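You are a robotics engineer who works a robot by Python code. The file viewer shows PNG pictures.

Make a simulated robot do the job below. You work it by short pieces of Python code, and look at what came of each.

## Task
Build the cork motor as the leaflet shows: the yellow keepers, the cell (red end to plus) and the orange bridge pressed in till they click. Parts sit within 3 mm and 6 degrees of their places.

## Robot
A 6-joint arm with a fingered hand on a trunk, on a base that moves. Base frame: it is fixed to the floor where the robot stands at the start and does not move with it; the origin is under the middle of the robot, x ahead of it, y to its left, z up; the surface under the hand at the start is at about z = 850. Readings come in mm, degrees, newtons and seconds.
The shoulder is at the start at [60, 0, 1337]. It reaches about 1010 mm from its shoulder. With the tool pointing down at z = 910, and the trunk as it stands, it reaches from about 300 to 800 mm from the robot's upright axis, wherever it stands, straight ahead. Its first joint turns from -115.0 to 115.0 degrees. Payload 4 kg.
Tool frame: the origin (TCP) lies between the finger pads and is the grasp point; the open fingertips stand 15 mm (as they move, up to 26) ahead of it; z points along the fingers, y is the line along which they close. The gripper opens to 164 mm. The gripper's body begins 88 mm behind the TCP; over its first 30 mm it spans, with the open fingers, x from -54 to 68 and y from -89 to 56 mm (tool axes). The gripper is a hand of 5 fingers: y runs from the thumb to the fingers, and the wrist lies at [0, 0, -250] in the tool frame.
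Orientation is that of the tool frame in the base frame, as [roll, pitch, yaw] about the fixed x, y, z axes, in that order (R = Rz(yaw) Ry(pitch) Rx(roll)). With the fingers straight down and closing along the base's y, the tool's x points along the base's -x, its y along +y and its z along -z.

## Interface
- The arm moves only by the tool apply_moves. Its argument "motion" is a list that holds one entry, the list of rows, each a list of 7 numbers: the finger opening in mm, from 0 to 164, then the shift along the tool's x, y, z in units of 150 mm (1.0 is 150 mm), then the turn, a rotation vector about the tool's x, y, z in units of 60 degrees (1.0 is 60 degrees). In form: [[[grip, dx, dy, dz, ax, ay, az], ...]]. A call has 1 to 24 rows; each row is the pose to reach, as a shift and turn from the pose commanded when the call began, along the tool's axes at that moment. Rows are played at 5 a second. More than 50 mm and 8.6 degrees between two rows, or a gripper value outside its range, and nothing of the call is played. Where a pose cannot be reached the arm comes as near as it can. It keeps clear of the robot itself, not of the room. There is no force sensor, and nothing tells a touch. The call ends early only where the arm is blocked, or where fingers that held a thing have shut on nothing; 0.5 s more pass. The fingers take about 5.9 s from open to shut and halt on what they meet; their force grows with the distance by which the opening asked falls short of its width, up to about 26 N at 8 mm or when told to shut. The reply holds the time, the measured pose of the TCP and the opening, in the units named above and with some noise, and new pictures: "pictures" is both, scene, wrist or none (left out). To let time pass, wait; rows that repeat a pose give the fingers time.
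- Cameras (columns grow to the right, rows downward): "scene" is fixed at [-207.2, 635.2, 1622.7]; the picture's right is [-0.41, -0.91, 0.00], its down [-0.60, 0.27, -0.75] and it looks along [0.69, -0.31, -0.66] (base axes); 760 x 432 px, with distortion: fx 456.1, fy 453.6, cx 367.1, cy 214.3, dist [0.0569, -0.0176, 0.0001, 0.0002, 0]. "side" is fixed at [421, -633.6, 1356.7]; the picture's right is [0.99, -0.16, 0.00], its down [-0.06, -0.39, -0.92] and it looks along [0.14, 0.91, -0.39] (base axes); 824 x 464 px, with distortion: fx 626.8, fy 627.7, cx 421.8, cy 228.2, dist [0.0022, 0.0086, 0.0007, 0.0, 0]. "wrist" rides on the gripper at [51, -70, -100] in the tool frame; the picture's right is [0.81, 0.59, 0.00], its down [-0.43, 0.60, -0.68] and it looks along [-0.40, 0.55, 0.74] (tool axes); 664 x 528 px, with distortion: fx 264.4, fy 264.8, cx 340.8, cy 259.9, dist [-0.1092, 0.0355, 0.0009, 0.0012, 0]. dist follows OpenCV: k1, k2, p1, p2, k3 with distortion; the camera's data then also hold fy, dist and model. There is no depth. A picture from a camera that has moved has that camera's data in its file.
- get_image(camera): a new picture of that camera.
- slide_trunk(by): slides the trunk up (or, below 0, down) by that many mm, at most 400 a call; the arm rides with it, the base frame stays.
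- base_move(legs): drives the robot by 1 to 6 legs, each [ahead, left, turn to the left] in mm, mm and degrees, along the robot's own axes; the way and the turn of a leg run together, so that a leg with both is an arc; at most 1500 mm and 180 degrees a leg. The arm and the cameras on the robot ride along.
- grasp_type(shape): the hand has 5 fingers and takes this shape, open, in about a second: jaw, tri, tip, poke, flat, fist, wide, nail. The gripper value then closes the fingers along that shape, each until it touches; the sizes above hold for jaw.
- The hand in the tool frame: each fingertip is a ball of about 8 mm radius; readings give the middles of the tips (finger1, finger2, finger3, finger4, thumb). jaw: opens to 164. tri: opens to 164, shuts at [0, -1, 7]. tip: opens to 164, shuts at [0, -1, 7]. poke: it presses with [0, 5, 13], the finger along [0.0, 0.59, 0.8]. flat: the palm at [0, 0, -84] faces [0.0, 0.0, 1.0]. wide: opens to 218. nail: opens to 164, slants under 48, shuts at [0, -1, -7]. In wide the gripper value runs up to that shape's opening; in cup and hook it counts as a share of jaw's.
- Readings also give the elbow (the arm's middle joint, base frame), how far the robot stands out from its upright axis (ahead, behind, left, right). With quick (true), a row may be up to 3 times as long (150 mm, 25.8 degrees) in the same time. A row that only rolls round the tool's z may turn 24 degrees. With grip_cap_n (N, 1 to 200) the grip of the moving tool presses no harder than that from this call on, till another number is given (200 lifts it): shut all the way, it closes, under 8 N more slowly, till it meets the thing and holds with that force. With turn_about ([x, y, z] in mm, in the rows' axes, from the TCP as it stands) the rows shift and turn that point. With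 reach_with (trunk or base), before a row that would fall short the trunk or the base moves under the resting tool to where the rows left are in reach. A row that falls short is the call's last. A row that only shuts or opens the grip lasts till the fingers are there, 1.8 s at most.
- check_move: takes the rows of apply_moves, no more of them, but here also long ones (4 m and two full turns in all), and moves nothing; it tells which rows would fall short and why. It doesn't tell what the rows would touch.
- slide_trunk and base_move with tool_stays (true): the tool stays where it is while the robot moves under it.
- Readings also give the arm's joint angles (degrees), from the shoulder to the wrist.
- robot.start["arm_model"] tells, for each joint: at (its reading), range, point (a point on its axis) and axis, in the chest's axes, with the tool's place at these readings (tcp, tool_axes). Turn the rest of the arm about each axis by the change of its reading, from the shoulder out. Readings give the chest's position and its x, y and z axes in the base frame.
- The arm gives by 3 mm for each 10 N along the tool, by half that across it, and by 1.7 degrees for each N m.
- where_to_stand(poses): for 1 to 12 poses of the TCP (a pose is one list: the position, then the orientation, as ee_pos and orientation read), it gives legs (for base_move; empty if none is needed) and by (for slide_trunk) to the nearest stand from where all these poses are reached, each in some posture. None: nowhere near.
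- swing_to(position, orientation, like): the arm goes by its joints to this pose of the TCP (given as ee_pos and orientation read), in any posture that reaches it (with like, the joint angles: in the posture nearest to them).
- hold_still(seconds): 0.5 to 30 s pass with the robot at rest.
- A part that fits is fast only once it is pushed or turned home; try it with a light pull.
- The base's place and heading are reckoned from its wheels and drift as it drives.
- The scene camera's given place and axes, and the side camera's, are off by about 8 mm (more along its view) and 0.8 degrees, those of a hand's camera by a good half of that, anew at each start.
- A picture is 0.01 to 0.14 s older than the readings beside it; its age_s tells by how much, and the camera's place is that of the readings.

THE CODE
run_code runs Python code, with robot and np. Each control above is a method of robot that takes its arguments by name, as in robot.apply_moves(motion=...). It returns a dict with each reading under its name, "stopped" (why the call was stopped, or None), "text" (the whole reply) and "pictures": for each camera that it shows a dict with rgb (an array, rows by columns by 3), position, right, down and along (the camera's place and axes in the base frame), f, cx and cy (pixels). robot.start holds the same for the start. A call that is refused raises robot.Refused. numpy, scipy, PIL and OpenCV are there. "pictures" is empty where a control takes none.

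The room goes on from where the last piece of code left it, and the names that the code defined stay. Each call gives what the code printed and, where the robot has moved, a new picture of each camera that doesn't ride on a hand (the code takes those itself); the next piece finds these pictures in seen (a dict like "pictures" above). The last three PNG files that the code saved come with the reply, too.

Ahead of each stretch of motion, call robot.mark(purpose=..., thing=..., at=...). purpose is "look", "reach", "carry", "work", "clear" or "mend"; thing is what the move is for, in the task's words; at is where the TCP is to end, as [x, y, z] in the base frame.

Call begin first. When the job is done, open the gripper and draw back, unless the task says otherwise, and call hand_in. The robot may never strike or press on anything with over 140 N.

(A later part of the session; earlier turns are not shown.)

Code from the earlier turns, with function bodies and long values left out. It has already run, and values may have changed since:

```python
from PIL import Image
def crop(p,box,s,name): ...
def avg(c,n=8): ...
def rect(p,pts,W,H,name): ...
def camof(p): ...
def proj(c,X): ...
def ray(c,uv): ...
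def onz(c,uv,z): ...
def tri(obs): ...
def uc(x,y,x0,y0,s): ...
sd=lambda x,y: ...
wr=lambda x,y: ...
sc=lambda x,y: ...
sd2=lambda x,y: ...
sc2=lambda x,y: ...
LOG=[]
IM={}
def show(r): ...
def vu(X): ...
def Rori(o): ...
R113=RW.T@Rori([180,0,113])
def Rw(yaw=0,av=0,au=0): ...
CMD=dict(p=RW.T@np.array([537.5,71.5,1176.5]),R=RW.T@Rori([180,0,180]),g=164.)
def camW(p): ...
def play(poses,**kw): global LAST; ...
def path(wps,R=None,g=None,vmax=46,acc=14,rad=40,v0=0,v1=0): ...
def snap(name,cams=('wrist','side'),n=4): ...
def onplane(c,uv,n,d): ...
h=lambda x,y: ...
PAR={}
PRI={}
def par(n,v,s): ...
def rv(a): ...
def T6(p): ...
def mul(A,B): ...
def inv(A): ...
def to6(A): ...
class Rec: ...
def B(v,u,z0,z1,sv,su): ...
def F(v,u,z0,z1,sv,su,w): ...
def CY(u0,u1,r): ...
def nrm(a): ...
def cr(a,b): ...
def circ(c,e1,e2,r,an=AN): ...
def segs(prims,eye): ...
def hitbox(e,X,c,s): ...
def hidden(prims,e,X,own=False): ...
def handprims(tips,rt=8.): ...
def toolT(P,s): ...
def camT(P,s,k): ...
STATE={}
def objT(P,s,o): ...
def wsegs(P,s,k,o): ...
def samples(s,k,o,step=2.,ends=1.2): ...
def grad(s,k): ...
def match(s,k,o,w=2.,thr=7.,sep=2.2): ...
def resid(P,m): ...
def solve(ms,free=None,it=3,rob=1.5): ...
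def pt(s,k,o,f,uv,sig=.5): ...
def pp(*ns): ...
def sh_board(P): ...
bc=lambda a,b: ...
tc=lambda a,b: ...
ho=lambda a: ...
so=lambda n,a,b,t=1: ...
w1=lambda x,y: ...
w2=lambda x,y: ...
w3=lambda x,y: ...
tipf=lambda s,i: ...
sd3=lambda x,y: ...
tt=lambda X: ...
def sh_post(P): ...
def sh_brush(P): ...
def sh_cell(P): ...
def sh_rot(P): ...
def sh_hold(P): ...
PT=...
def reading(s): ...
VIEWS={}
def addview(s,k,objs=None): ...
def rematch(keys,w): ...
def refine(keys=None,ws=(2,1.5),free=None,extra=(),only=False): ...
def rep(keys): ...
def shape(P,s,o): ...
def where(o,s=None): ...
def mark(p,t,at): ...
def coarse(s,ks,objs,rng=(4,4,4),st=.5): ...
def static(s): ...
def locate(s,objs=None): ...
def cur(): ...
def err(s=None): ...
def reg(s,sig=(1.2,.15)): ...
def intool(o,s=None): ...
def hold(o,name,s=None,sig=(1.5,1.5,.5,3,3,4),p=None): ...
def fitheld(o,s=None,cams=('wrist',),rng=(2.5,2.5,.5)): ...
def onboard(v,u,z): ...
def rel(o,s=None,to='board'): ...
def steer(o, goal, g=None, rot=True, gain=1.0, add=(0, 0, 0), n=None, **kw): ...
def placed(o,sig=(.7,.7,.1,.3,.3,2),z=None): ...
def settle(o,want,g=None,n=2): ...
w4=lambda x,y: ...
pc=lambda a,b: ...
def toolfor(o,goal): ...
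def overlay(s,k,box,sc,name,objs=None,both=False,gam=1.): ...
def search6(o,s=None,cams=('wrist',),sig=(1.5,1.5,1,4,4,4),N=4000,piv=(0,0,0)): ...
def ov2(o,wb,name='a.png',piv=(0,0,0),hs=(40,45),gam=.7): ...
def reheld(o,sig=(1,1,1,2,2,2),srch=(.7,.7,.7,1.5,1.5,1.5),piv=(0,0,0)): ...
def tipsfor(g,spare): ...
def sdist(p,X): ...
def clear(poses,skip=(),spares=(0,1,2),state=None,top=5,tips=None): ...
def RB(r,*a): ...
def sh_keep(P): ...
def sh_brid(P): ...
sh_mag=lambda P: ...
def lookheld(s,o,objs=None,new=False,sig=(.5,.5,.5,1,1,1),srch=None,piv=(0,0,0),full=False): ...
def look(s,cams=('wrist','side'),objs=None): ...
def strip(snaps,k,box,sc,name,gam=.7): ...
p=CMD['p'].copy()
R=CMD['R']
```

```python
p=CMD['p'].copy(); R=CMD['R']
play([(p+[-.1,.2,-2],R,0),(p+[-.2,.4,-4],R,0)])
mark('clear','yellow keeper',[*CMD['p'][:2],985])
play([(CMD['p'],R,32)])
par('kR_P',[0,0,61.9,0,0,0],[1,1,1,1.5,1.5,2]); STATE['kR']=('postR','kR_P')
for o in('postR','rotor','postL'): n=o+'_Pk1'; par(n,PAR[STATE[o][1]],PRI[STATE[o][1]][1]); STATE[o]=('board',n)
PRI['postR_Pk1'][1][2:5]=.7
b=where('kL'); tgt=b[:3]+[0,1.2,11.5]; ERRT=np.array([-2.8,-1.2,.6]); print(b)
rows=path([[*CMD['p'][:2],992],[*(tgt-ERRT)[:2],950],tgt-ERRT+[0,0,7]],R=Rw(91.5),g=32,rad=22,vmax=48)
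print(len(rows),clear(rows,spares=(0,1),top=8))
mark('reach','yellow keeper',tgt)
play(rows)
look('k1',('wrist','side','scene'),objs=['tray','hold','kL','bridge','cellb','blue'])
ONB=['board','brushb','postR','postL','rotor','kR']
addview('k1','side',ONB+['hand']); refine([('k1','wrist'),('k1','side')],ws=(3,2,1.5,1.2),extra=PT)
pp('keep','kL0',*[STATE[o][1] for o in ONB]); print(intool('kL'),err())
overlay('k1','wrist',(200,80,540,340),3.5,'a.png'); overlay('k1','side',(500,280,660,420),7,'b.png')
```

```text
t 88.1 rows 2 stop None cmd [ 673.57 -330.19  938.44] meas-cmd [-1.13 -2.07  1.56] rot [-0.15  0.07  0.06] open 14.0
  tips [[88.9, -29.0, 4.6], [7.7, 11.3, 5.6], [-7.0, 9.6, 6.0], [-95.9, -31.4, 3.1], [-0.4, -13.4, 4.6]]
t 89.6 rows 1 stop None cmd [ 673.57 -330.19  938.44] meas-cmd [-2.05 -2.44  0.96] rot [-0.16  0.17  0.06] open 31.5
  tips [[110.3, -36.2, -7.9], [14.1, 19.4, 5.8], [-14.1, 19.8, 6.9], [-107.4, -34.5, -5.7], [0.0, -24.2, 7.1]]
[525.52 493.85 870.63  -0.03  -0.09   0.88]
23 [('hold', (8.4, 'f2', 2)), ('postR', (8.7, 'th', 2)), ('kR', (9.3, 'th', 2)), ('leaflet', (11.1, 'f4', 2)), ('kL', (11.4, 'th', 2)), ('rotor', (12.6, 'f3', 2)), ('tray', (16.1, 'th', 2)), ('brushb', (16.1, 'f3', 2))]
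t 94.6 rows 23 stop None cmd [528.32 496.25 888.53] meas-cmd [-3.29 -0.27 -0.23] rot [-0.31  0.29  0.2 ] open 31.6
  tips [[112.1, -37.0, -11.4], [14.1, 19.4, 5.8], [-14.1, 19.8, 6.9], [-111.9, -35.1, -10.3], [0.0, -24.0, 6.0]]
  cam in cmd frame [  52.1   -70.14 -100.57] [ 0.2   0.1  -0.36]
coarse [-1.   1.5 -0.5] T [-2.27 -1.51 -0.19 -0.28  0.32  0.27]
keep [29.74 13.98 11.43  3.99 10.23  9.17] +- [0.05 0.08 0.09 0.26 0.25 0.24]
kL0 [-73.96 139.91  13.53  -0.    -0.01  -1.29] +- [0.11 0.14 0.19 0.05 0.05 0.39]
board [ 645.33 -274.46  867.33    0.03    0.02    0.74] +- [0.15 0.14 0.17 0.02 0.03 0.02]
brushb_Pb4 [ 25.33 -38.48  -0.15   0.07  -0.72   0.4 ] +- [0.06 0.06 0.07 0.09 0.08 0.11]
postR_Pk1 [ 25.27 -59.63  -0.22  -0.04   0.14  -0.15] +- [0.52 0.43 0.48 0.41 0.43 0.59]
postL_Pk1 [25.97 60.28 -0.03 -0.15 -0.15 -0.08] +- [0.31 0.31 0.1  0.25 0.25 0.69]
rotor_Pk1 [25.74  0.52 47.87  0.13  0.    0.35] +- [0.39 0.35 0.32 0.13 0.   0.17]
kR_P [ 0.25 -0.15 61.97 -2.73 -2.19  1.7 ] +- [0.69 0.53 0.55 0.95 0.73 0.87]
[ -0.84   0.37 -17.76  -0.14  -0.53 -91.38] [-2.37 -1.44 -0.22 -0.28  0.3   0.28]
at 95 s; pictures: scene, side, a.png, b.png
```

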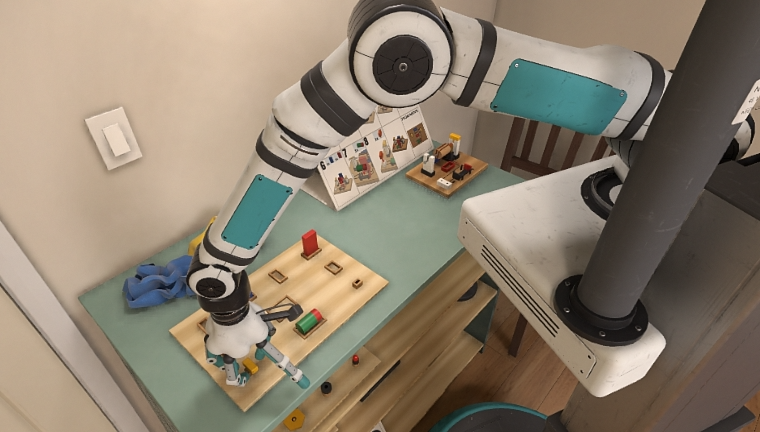

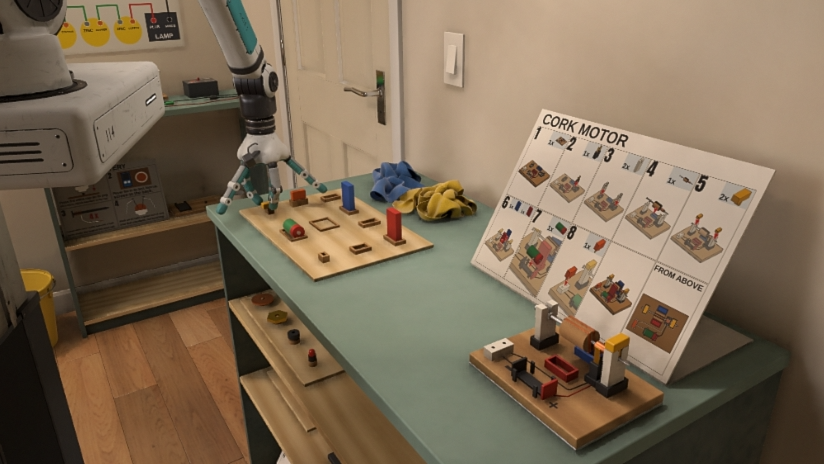

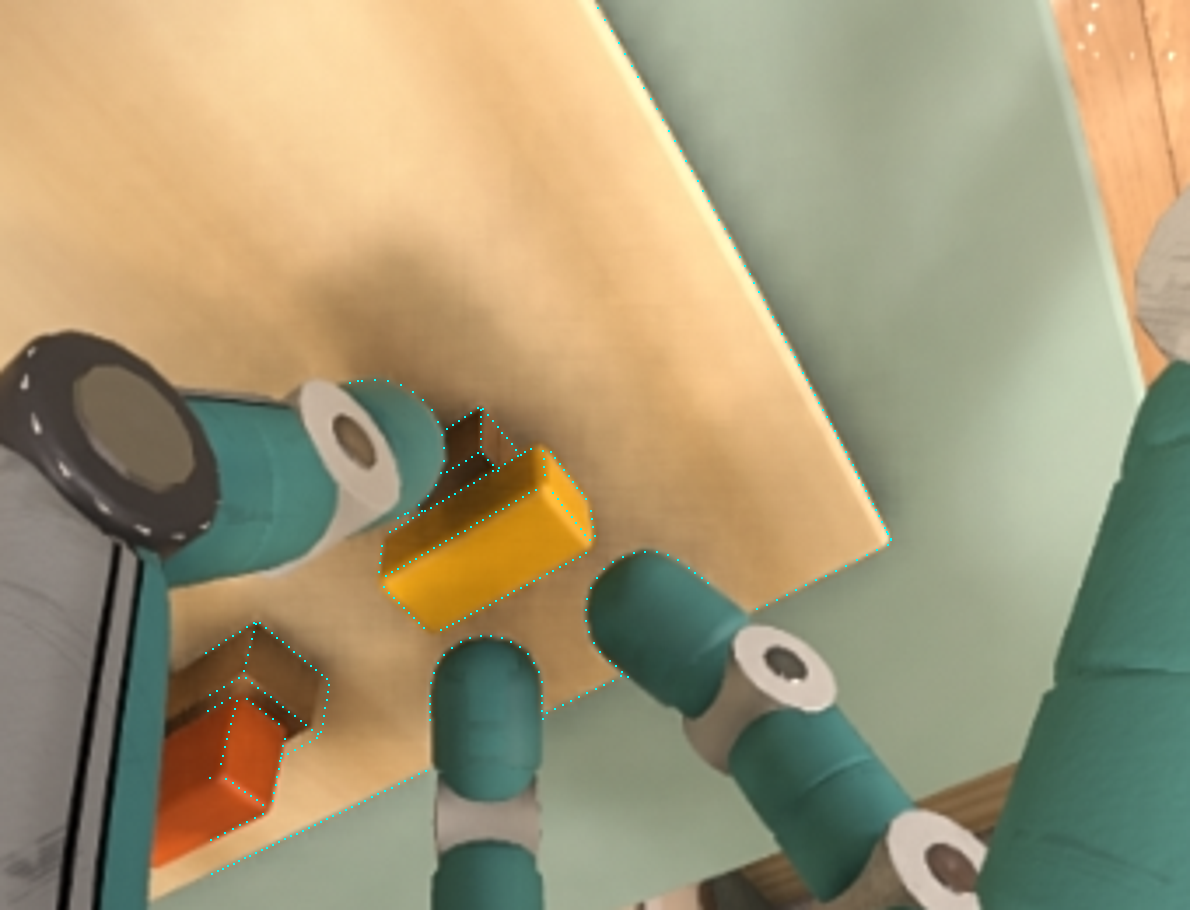

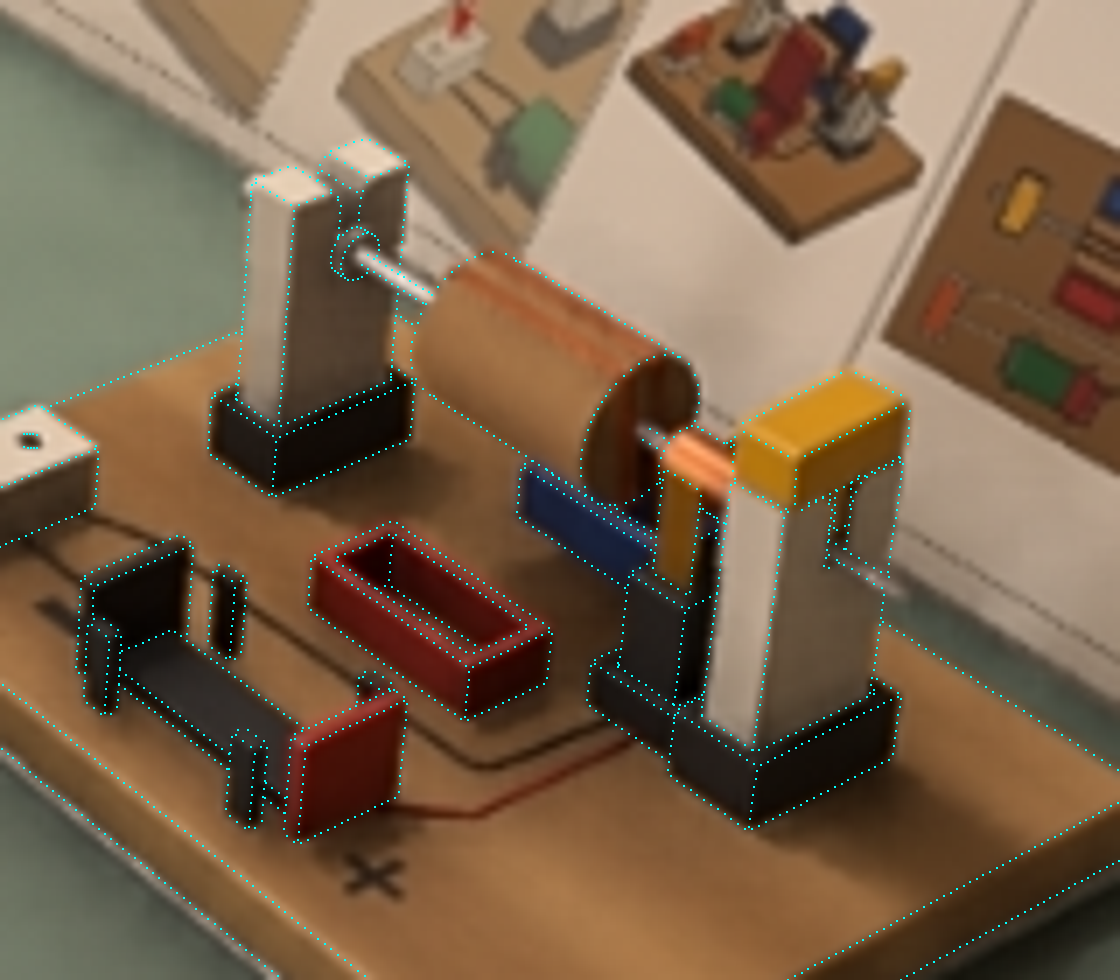

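```python
play(settle('kL',[-1.1,0,-11.6],n=2))
look('k2',objs=['tray','hold','kL','bridge']); e=intool('kL'); print(e)
if abs(e[0]+1.2)<1 and abs(e[2]+11.8)<1 and abs(e[1])<1.5:
    play([(CMD['p'],CMD['R'],0)],grip_cap_n=12)
    look('k3',objs=['tray','hold','bridge'])
    hold('kL','kL_h0',sig=(1.5,1,.6,6,6,6))
    search6('kL',sig=(.5,1,.4,4,2,2),piv=(0,0,4)); fitheld('kL',rng=None); print(rel('kL',to='tray'),PAR['kL0'])
    overlay('k3','wrist',(270,160,420,300),5,'a.png',both=True,gam=.7)
```

```text
t 95.5 rows 2 stop None cmd [527.91 496.47 882.37] meas-cmd [-1.16 -0.02  0.13] rot [-0.31  0.29  0.2 ] open 31.6
  tips [[112.1, -37.0, -11.4], [14.1, 19.4, 5.8], [-14.1, 19.8, 6.9], [-111.9, -35.1, -10.3], [0.0, -24.0, 6.0]]
  cam in cmd frame [  51.45  -69.82 -101.43] [ 0.22  0.03 -0.43]
coarse [ 1.  2. -1.] T [-1.95 -1.76  0.55 -0.23  0.3   0.22]
[ -0.78   0.4  -12.37  -0.18  -0.48 -91.31]
t 97.2 rows 1 stop None cmd [527.91 496.47 882.37] meas-cmd [-2.21 -0.44 -0.47] rot [-0.21  0.19  0.2 ] open 15.0
  tips [[104.2, -33.7, -4.3], [7.7, 10.6, 6.5], [-7.0, 11.2, 5.5], [-107.8, -34.8, -5.6], [-0.3, -14.1, 5.9]]
  cam in cmd frame [  51.85  -69.97 -101.23] [ 0.16 -0.01 -0.34]
coarse [-0.5  0.5 -1.5] T [-2.01 -0.81  1.1  -0.1   0.2   0.25]
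search [ -1.27   0.85 -12.22   5.54   5.16 -89.2 ]
kL_h0 [ -1.49   0.65 -12.21   2.64   7.32 -87.67] +- [0.31 0.21 0.38 0.64 0.71 0.47]
[-74.2  140.16  14.22  -3.06   6.68   2.27] [-73.96 139.91  13.53  -0.    -0.01  -1.29]
at 97 s; pictures: scene, side, a.png
```

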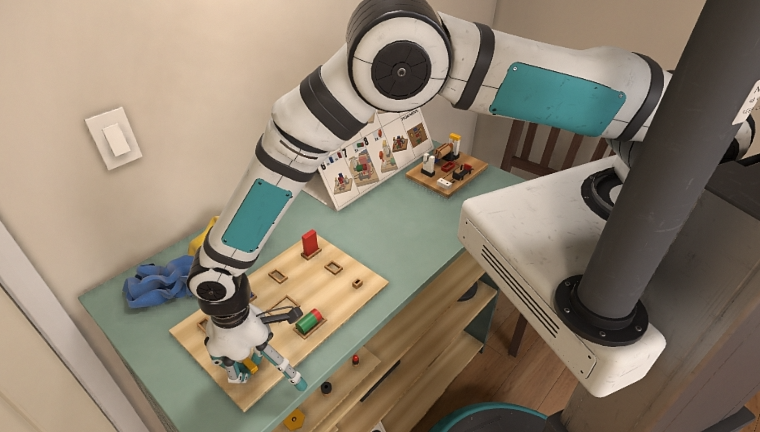

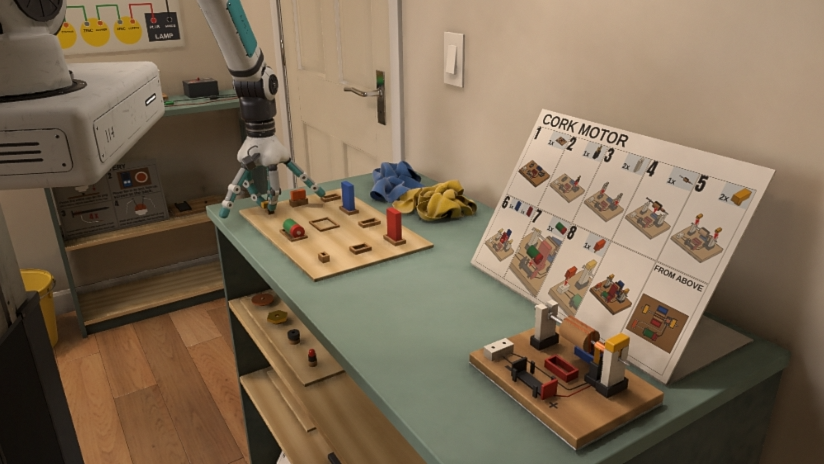

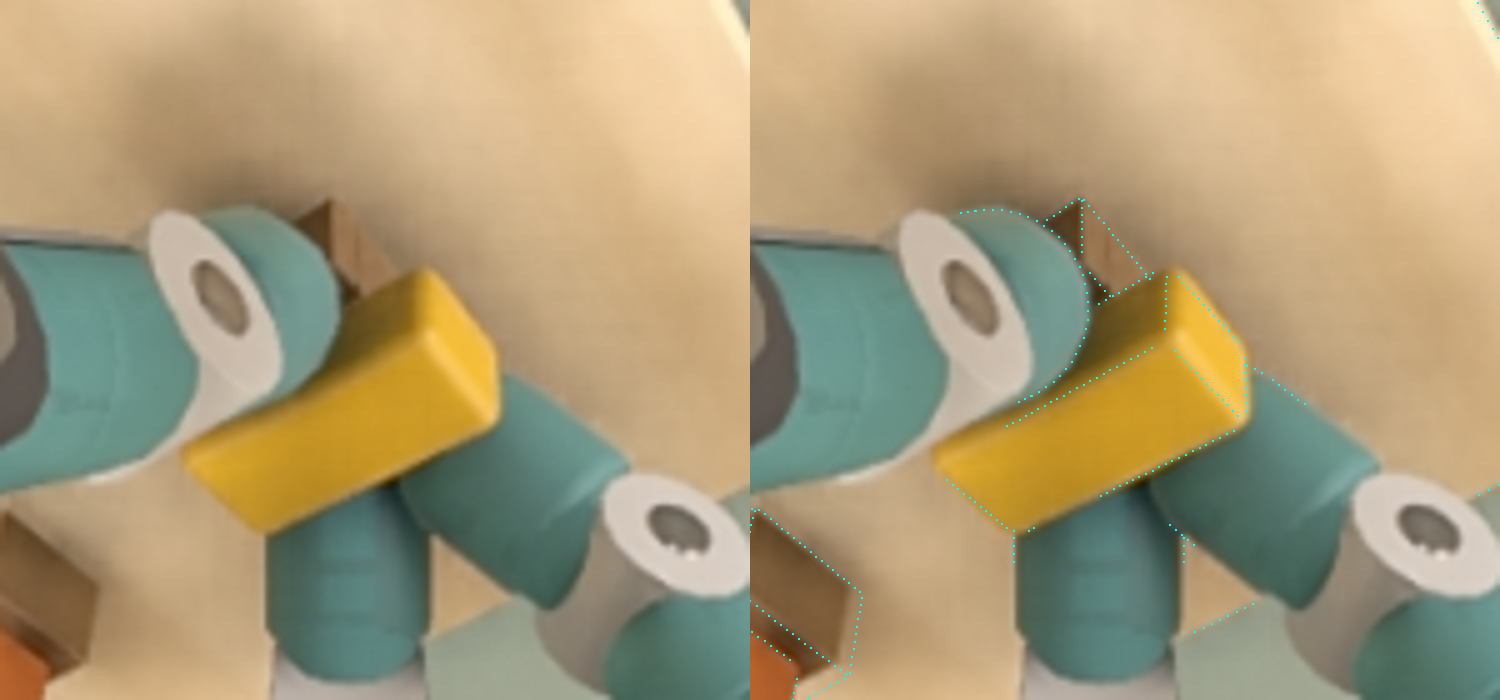

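```python
R=Rw(89.8,2,-3.5); t=onboard(25.9,60.4,79)-R@R113.T@PAR['kL_h0'][:3]-np.array([-1.7,-2,.2]); print(t)
mark('carry','yellow keeper',t-[0,0,17])
p0,R0=CMD['p'].copy(),CMD['R']
pre=[(p0+[0,0,z],R0,0) for z in(4,11,20)]
CMD['p']=pre[-1][0]; rows=pre+path([[*p0[:2],955],[*t[:2],985],t],R=R,rad=22,v0=8,vmax=48); CMD['p']=p0
print(len(rows),clear(rows[3:]))
play(rows)
lookheld('l1','kL',new=True,sig=(1,1,1,5,5,5),srch=(.5,.5,.5,2,2,2),piv=(0,0,5),full=True); pp(STATE['postL'][1])
ov2('kL',(270,150,420,300),piv=(0,0,-5),hs=(40,35))
```

```text
[ 672.08 -210.72  958.43]
22 [('postL', (13.7, 'th', 2)), ('rotor', (22.6, 'th', 2)), ('leaflet', (25.2, 'f4', 2)), ('hold', (34.5, 'th', 2)), ('tray', (47.6, 'th', 2))]
t 102.0 rows 22 stop None cmd [ 672.08 -210.72  958.43] meas-cmd [-0.1  -0.    3.37] rot [-0.11  0.09  0.15] open 14.0
  tips [[89.3, -29.9, 5.8], [7.2, 10.1, 5.1], [-6.9, 9.7, 5.8], [-89.3, -29.4, 4.9], [-0.3, -14.1, 5.9]]
  cam in cmd frame [  50.24  -70.92 -102.68] [ 0.07  0.01 -0.32]
coarse [-0.5  1.5  1. ] T [ 0.22 -1.4   2.56 -0.12  0.07  0.24]
search [ -2.14   0.8  -11.92   5.62   5.65 -90.26]
kL_l1 [ -2.29   0.95 -12.02   2.53   8.5  -89.23] +- [0.2  0.11 0.23 0.55 0.54 0.46]
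ON BOARD [27.58 60.1  81.6  -1.23  2.76 -0.31] err [ 0.23 -1.48  2.62 -0.07  0.07  0.22]
('l1', 'wrist', 'rotor') 213 0.15; ('l1', 'wrist', 'postR') 10 0.26; ('l1', 'wrist', 'kL') 63 0.26; ('l1', 'wrist', 'brushb') 64 0.19; ('l1', 'wrist', 'board') 666 0.17; ('l1', 'wrist', 'hand') 46 0.26; ('l1', 'wrist', 'postL') 81 0.16; ('l1', 'side', 'kL') 16 0.20; 
postL_Pk1 [26.04 60.26 -0.02 -0.18 -0.25 -0.6 ] +- [0.19 0.25 0.09 0.22 0.17 0.31]
at 102 s; pictures: scene, side, a.png
```

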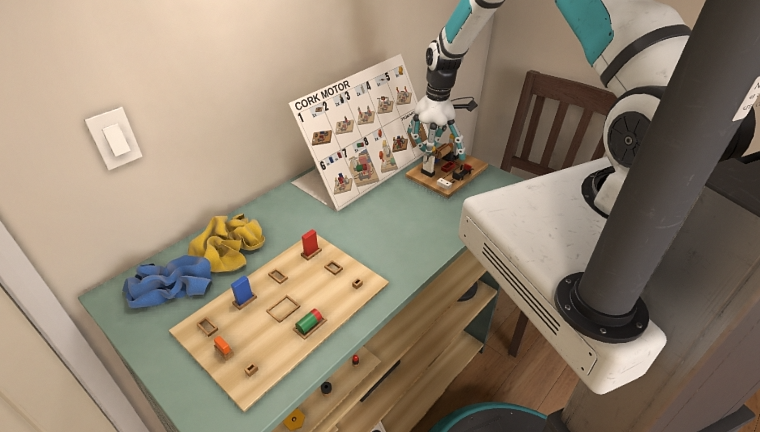

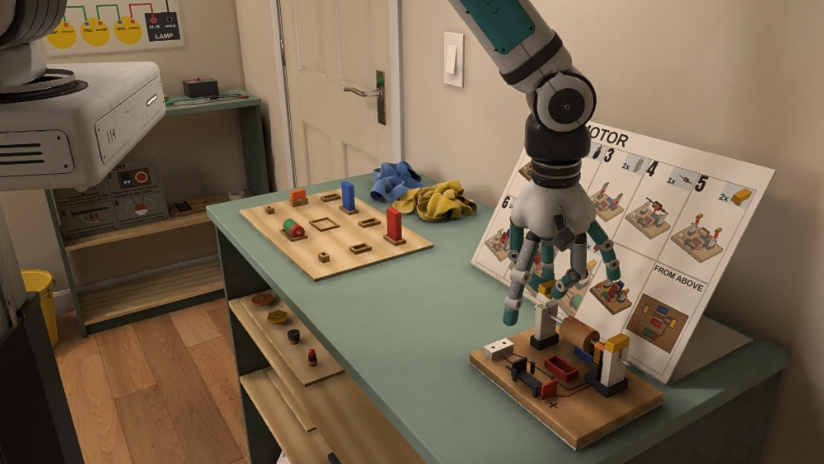

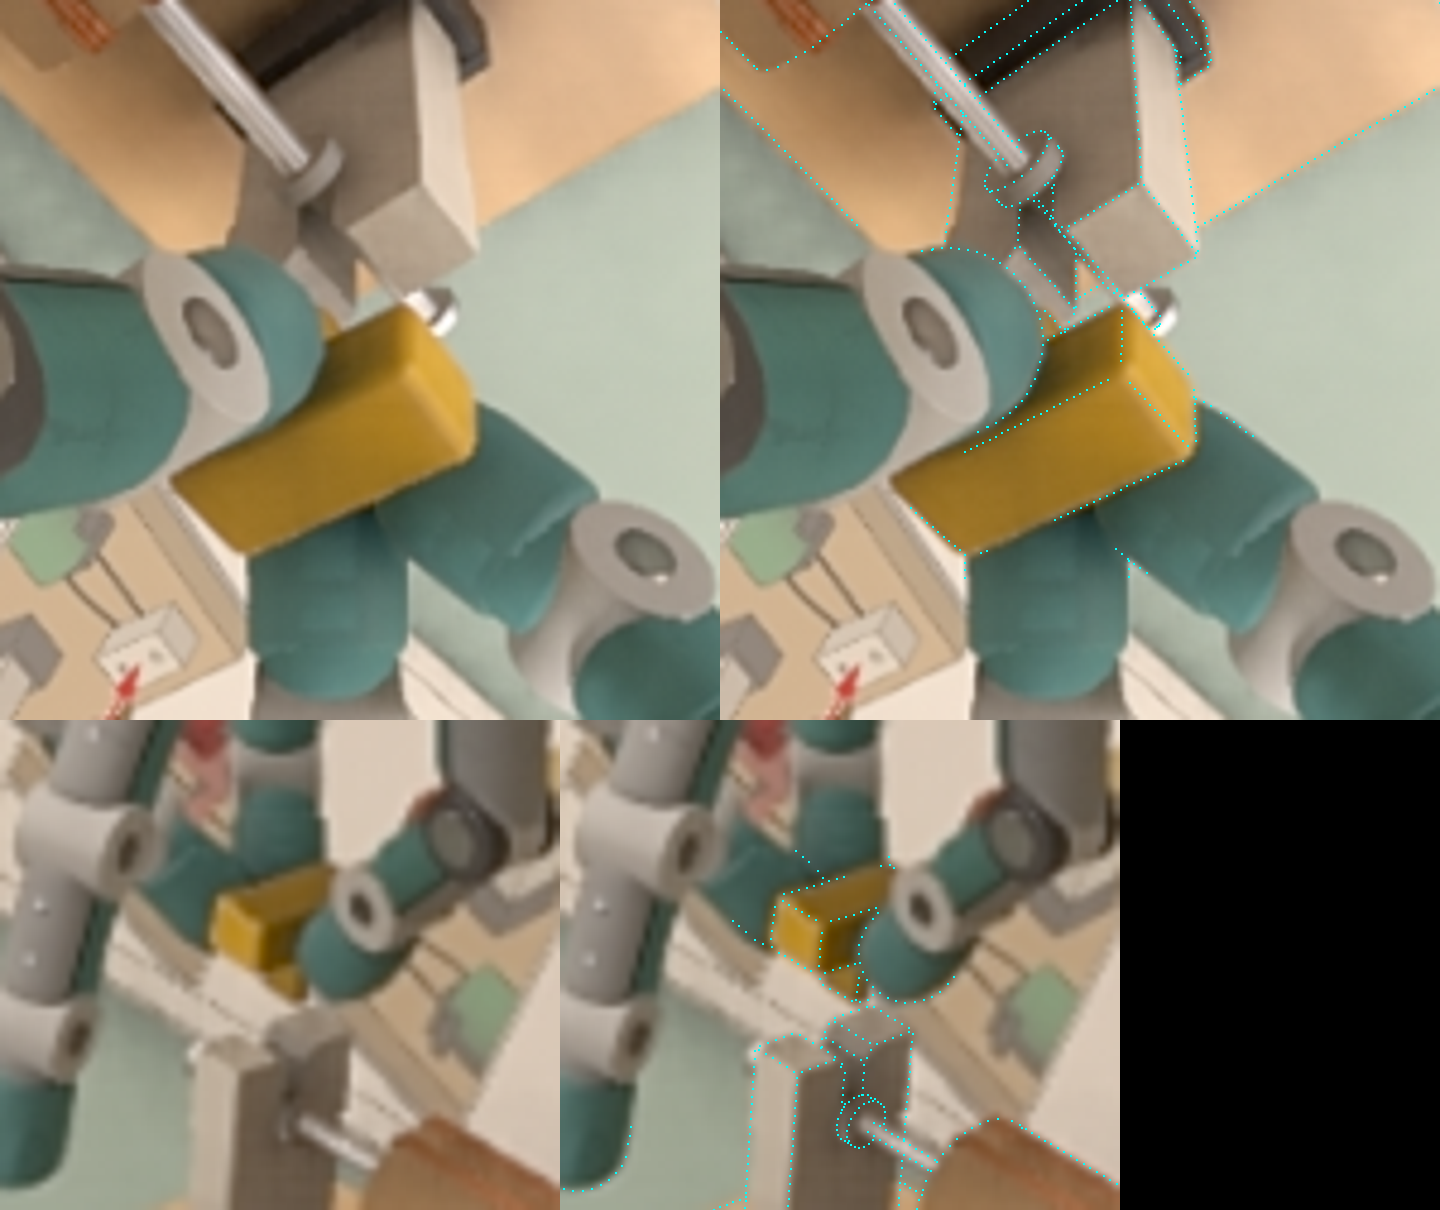

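```python
steer('kL',[25.8,60.45,69.5,-1,-1.3,0],rot=True,n=4,add=(.7,0,.7))
lookheld('l2','kL',new=True,sig=(.5,.5,.5,2,2,2))
```

```text
step [ -2.65   0.27 -12.11]
t 103.1 rows 4 stop None cmd [ 670.13 -210.45  947.02] meas-cmd [-1.12 -1.4   1.48] rot [ 0.1   0.44 -0.14] open 13.8
  tips [[89.3, -29.9, 5.8], [8.3, 9.7, 5.9], [-7.2, 9.5, 6.9], [-89.3, -29.4, 4.9], [-0.3, -14.1, 5.9]]
  cam in cmd frame [  50.51  -70.97 -103.12] [-0.07  0.31  0.1 ]
coarse [ 1.   0.5 -0.5] T [-1.43 -2.21  1.72  0.15  0.45 -0.1 ]
kL_l2 [ -2.48   0.89 -11.81   1.55   7.17 -90.49] +- [0.19 0.13 0.22 0.59 0.54 0.45]
ON BOARD [24.7  59.52 69.46 -1.12 -1.56 -1.35] err [-1.44 -2.21  1.72  0.15  0.45 -0.1 ]
('l2', 'wrist', 'rotor') 214 0.15; ('l2', 'wrist', 'postR') 9 0.47; ('l2', 'wrist', 'kL') 70 0.19; ('l2', 'wrist', 'brushb') 94 0.22; ('l2', 'wrist', 'board') 681 0.16; ('l2', 'wrist', 'hand') 44 0.22; ('l2', 'wrist', 'postL') 70 0.24; ('l2', 'side', 'kL') 17 0.13;
at 103 s; pictures: scene, side
```

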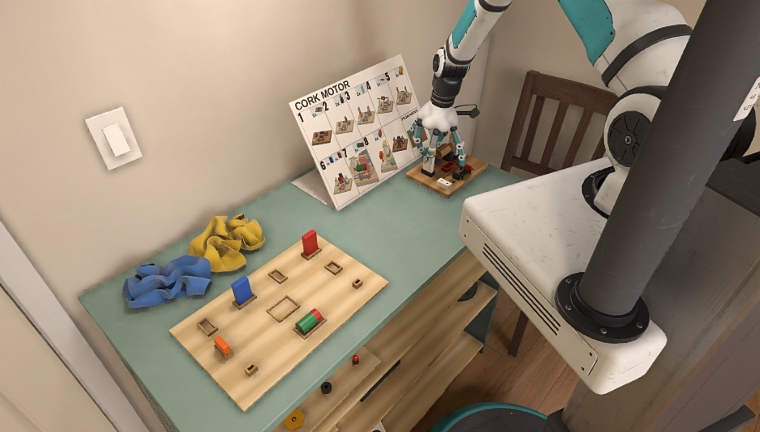

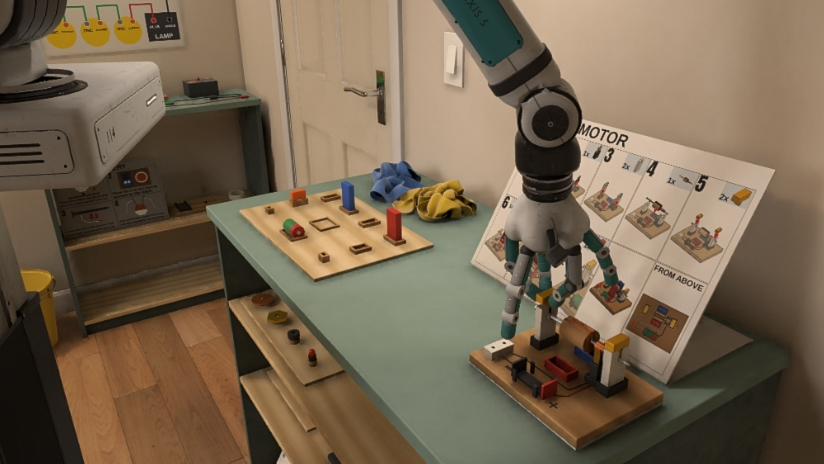

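```python
mark('work','yellow keeper',CMD['p']-[0,0,9])
p=CMD['p'].copy(); R=rv([0,0,1.])@CMD['R']
play([(p+[.8,.6,-1.5],R,0),(p+[1.0,.8,-3.7],R,0),(p+[1.0,.8,-5.5],R,0)])
lookheld('l3','kL',new=True,sig=(.5,.5,.5,2,2,2))
ov2('kL',(270,150,420,300),piv=(0,0,-5),hs=(40,35))
```

```text
t 104.2 rows 3 stop None cmd [ 671.13 -209.65  941.52] meas-cmd [-1.49  0.58  0.78] rot [-0.21  0.24  0.22] open 13.8
  tips [[89.3, -29.9, 5.8], [8.3, 9.7, 5.9], [-7.2, 9.5, 6.9], [-89.3, -29.4, 4.9], [-0.3, -14.1, 5.9]]
  cam in cmd frame [  50.58  -70.68 -102.81] [ 0.18  0.23 -0.23]
coarse [ 0.   2.  -0.5] T [-1.6  -1.11  1.07 -0.06  0.38  0.19]
kL_l3 [ -3.06   1.   -11.05   0.88   6.61 -91.73] +- [0.19 0.13 0.22 0.7  0.61 0.43]
ON BOARD [25.43 60.76 64.04 -1.29 -2.4  -1.3 ] err [-1.59 -1.1   1.06 -0.06  0.38  0.18]
('l3', 'wrist', 'rotor') 198 0.10; ('l3', 'wrist', 'postR') 10 0.39; ('l3', 'wrist', 'kL') 64 0.22; ('l3', 'wrist', 'brushb') 72 0.24; ('l3', 'wrist', 'board') 665 0.19; ('l3', 'wrist', 'hand') 36 0.20; ('l3', 'wrist', 'postL') 71 0.40; ('l3', 'side', 'kL') 17 0.15;
at 104 s; pictures: scene, side, a.png
```

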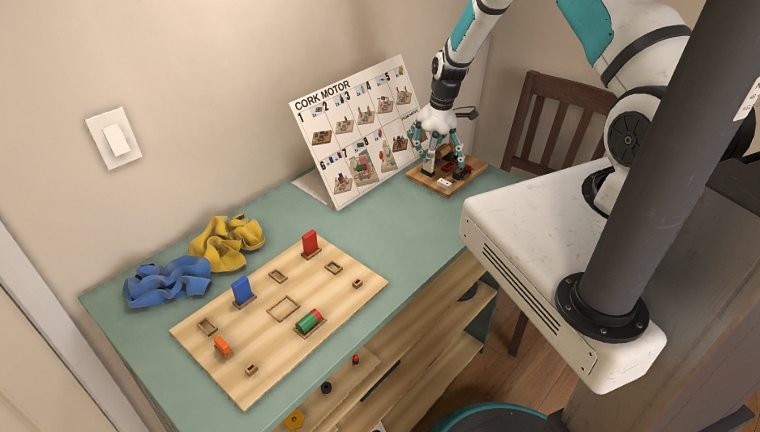

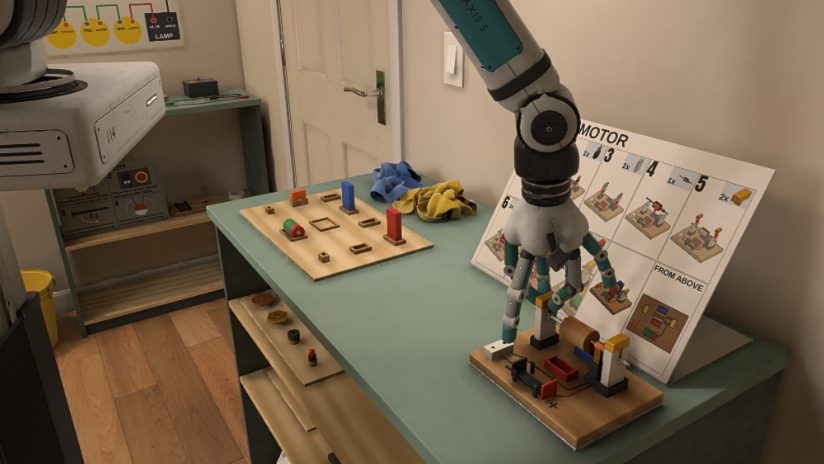

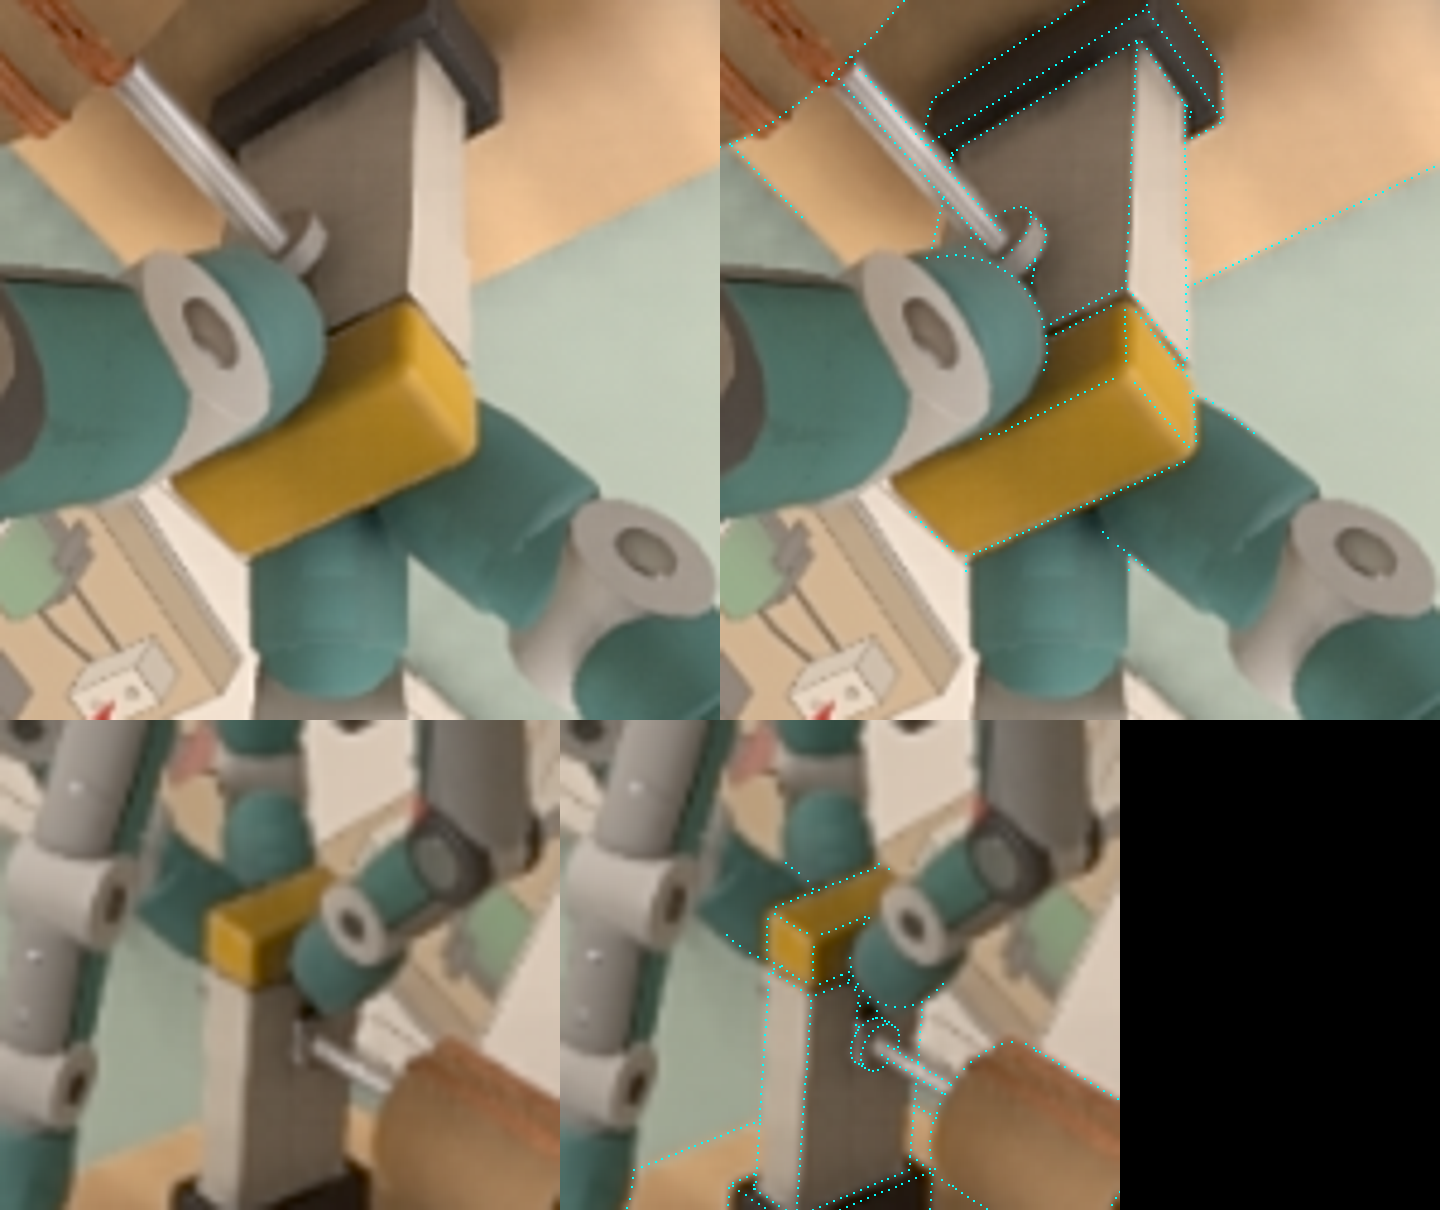

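```python
p=CMD['p'].copy(); R=CMD['R']
play([(p+[.1,-.3,-z],R,0) for z in(2,4,6,7.6)],grip_cap_n=22)
lookheld('l4','kL',new=True,sig=(.7,.7,1,3,3,3))
play([(p+[.1,-.3,-z],R,0) for z in(4.5,2,-.0)])
lookheld('l5','kL',objs=['board','brushb','postR'],new=True,sig=(.7,.7,1,3,3,3))
strip(['l3','l4','l5'],'side',(523,285,568,355),11,'a.png'); strip(['l3','l4','l5'],'wrist',(295,145,390,280),5,'b.png')
```

```text
t 105.3 rows 4 stop None cmd [ 671.23 -209.95  933.92] meas-cmd [-1.5  -1.23  5.78] rot [-0.41  0.33  0.2 ] open 15.1
  tips [[89.3, -29.9, 5.8], [6.8, 9.9, 5.1], [-6.0, 8.9, 6.4], [-89.3, -29.4, 4.9], [0.1, -14.1, 4.9]]
  cam in cmd frame [  51.3   -70.35 -105.92] [ 0.33  0.18 -0.26]
coarse [-0.5  1.5  0. ] T [-0.95 -2.44  5.46 -0.25  0.13  0.19]
kL_l4 [ -2.11   0.8   -9.86   2.09   5.25 -91.29] +- [0.26 0.16 0.28 0.69 0.64 0.46]
ON BOARD [26.23 60.   62.09  0.11 -2.74 -0.74] err [-0.95 -2.44  5.47 -0.25  0.13  0.19]
('l4', 'wrist', 'rotor') 205 0.11; ('l4', 'wrist', 'postR') 9 0.40; ('l4', 'wrist', 'kL') 70 0.22; ('l4', 'wrist', 'brushb') 81 0.23; ('l4', 'wrist', 'board') 668 0.17; ('l4', 'wrist', 'hand') 35 0.21; ('l4', 'wrist', 'postL') 63 0.56; ('l4', 'side', 'kL') 16 0.15; 
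t 106.4 rows 3 stop None cmd [ 671.23 -209.95  941.52] meas-cmd [-1.35  1.43 -0.82] rot [-0.31  0.24  0.11] open 14.1
  tips [[89.4, -28.5, 6.3], [6.8, 9.9, 5.1], [-7.2, 8.5, 6.6], [-87.3, -29.4, 5.2], [-0.3, -15.0, 6.2]]
  cam in cmd frame [  50.5   -69.25 -101.73] [ 0.22  0.32 -0.32]
coarse [ 0.   2.5 -1. ] T [-1.42 -0.72  0.22 -0.16  0.36  0.19]
kL_l5 [ -2.96   0.75 -10.66  -2.3    8.37 -91.3 ] +- [0.26 0.17 0.31 0.74 0.76 0.54]
ON BOARD [25.92 60.92 63.61 -4.55 -3.33 -1.15] err [-1.41 -0.71  0.21 -0.17  0.37  0.19]
('l5', 'wrist', 'postR') 8 0.24; ('l5', 'wrist', 'kL') 67 0.36; ('l5', 'wrist', 'brushb') 71 0.18; ('l5', 'wrist', 'board') 648 0.16; ('l5', 'wrist', 'hand') 39 0.21; ('l5', 'side', 'kL') 17 0.23;
at 106 s; pictures: scene, side, a.png, b.png
```

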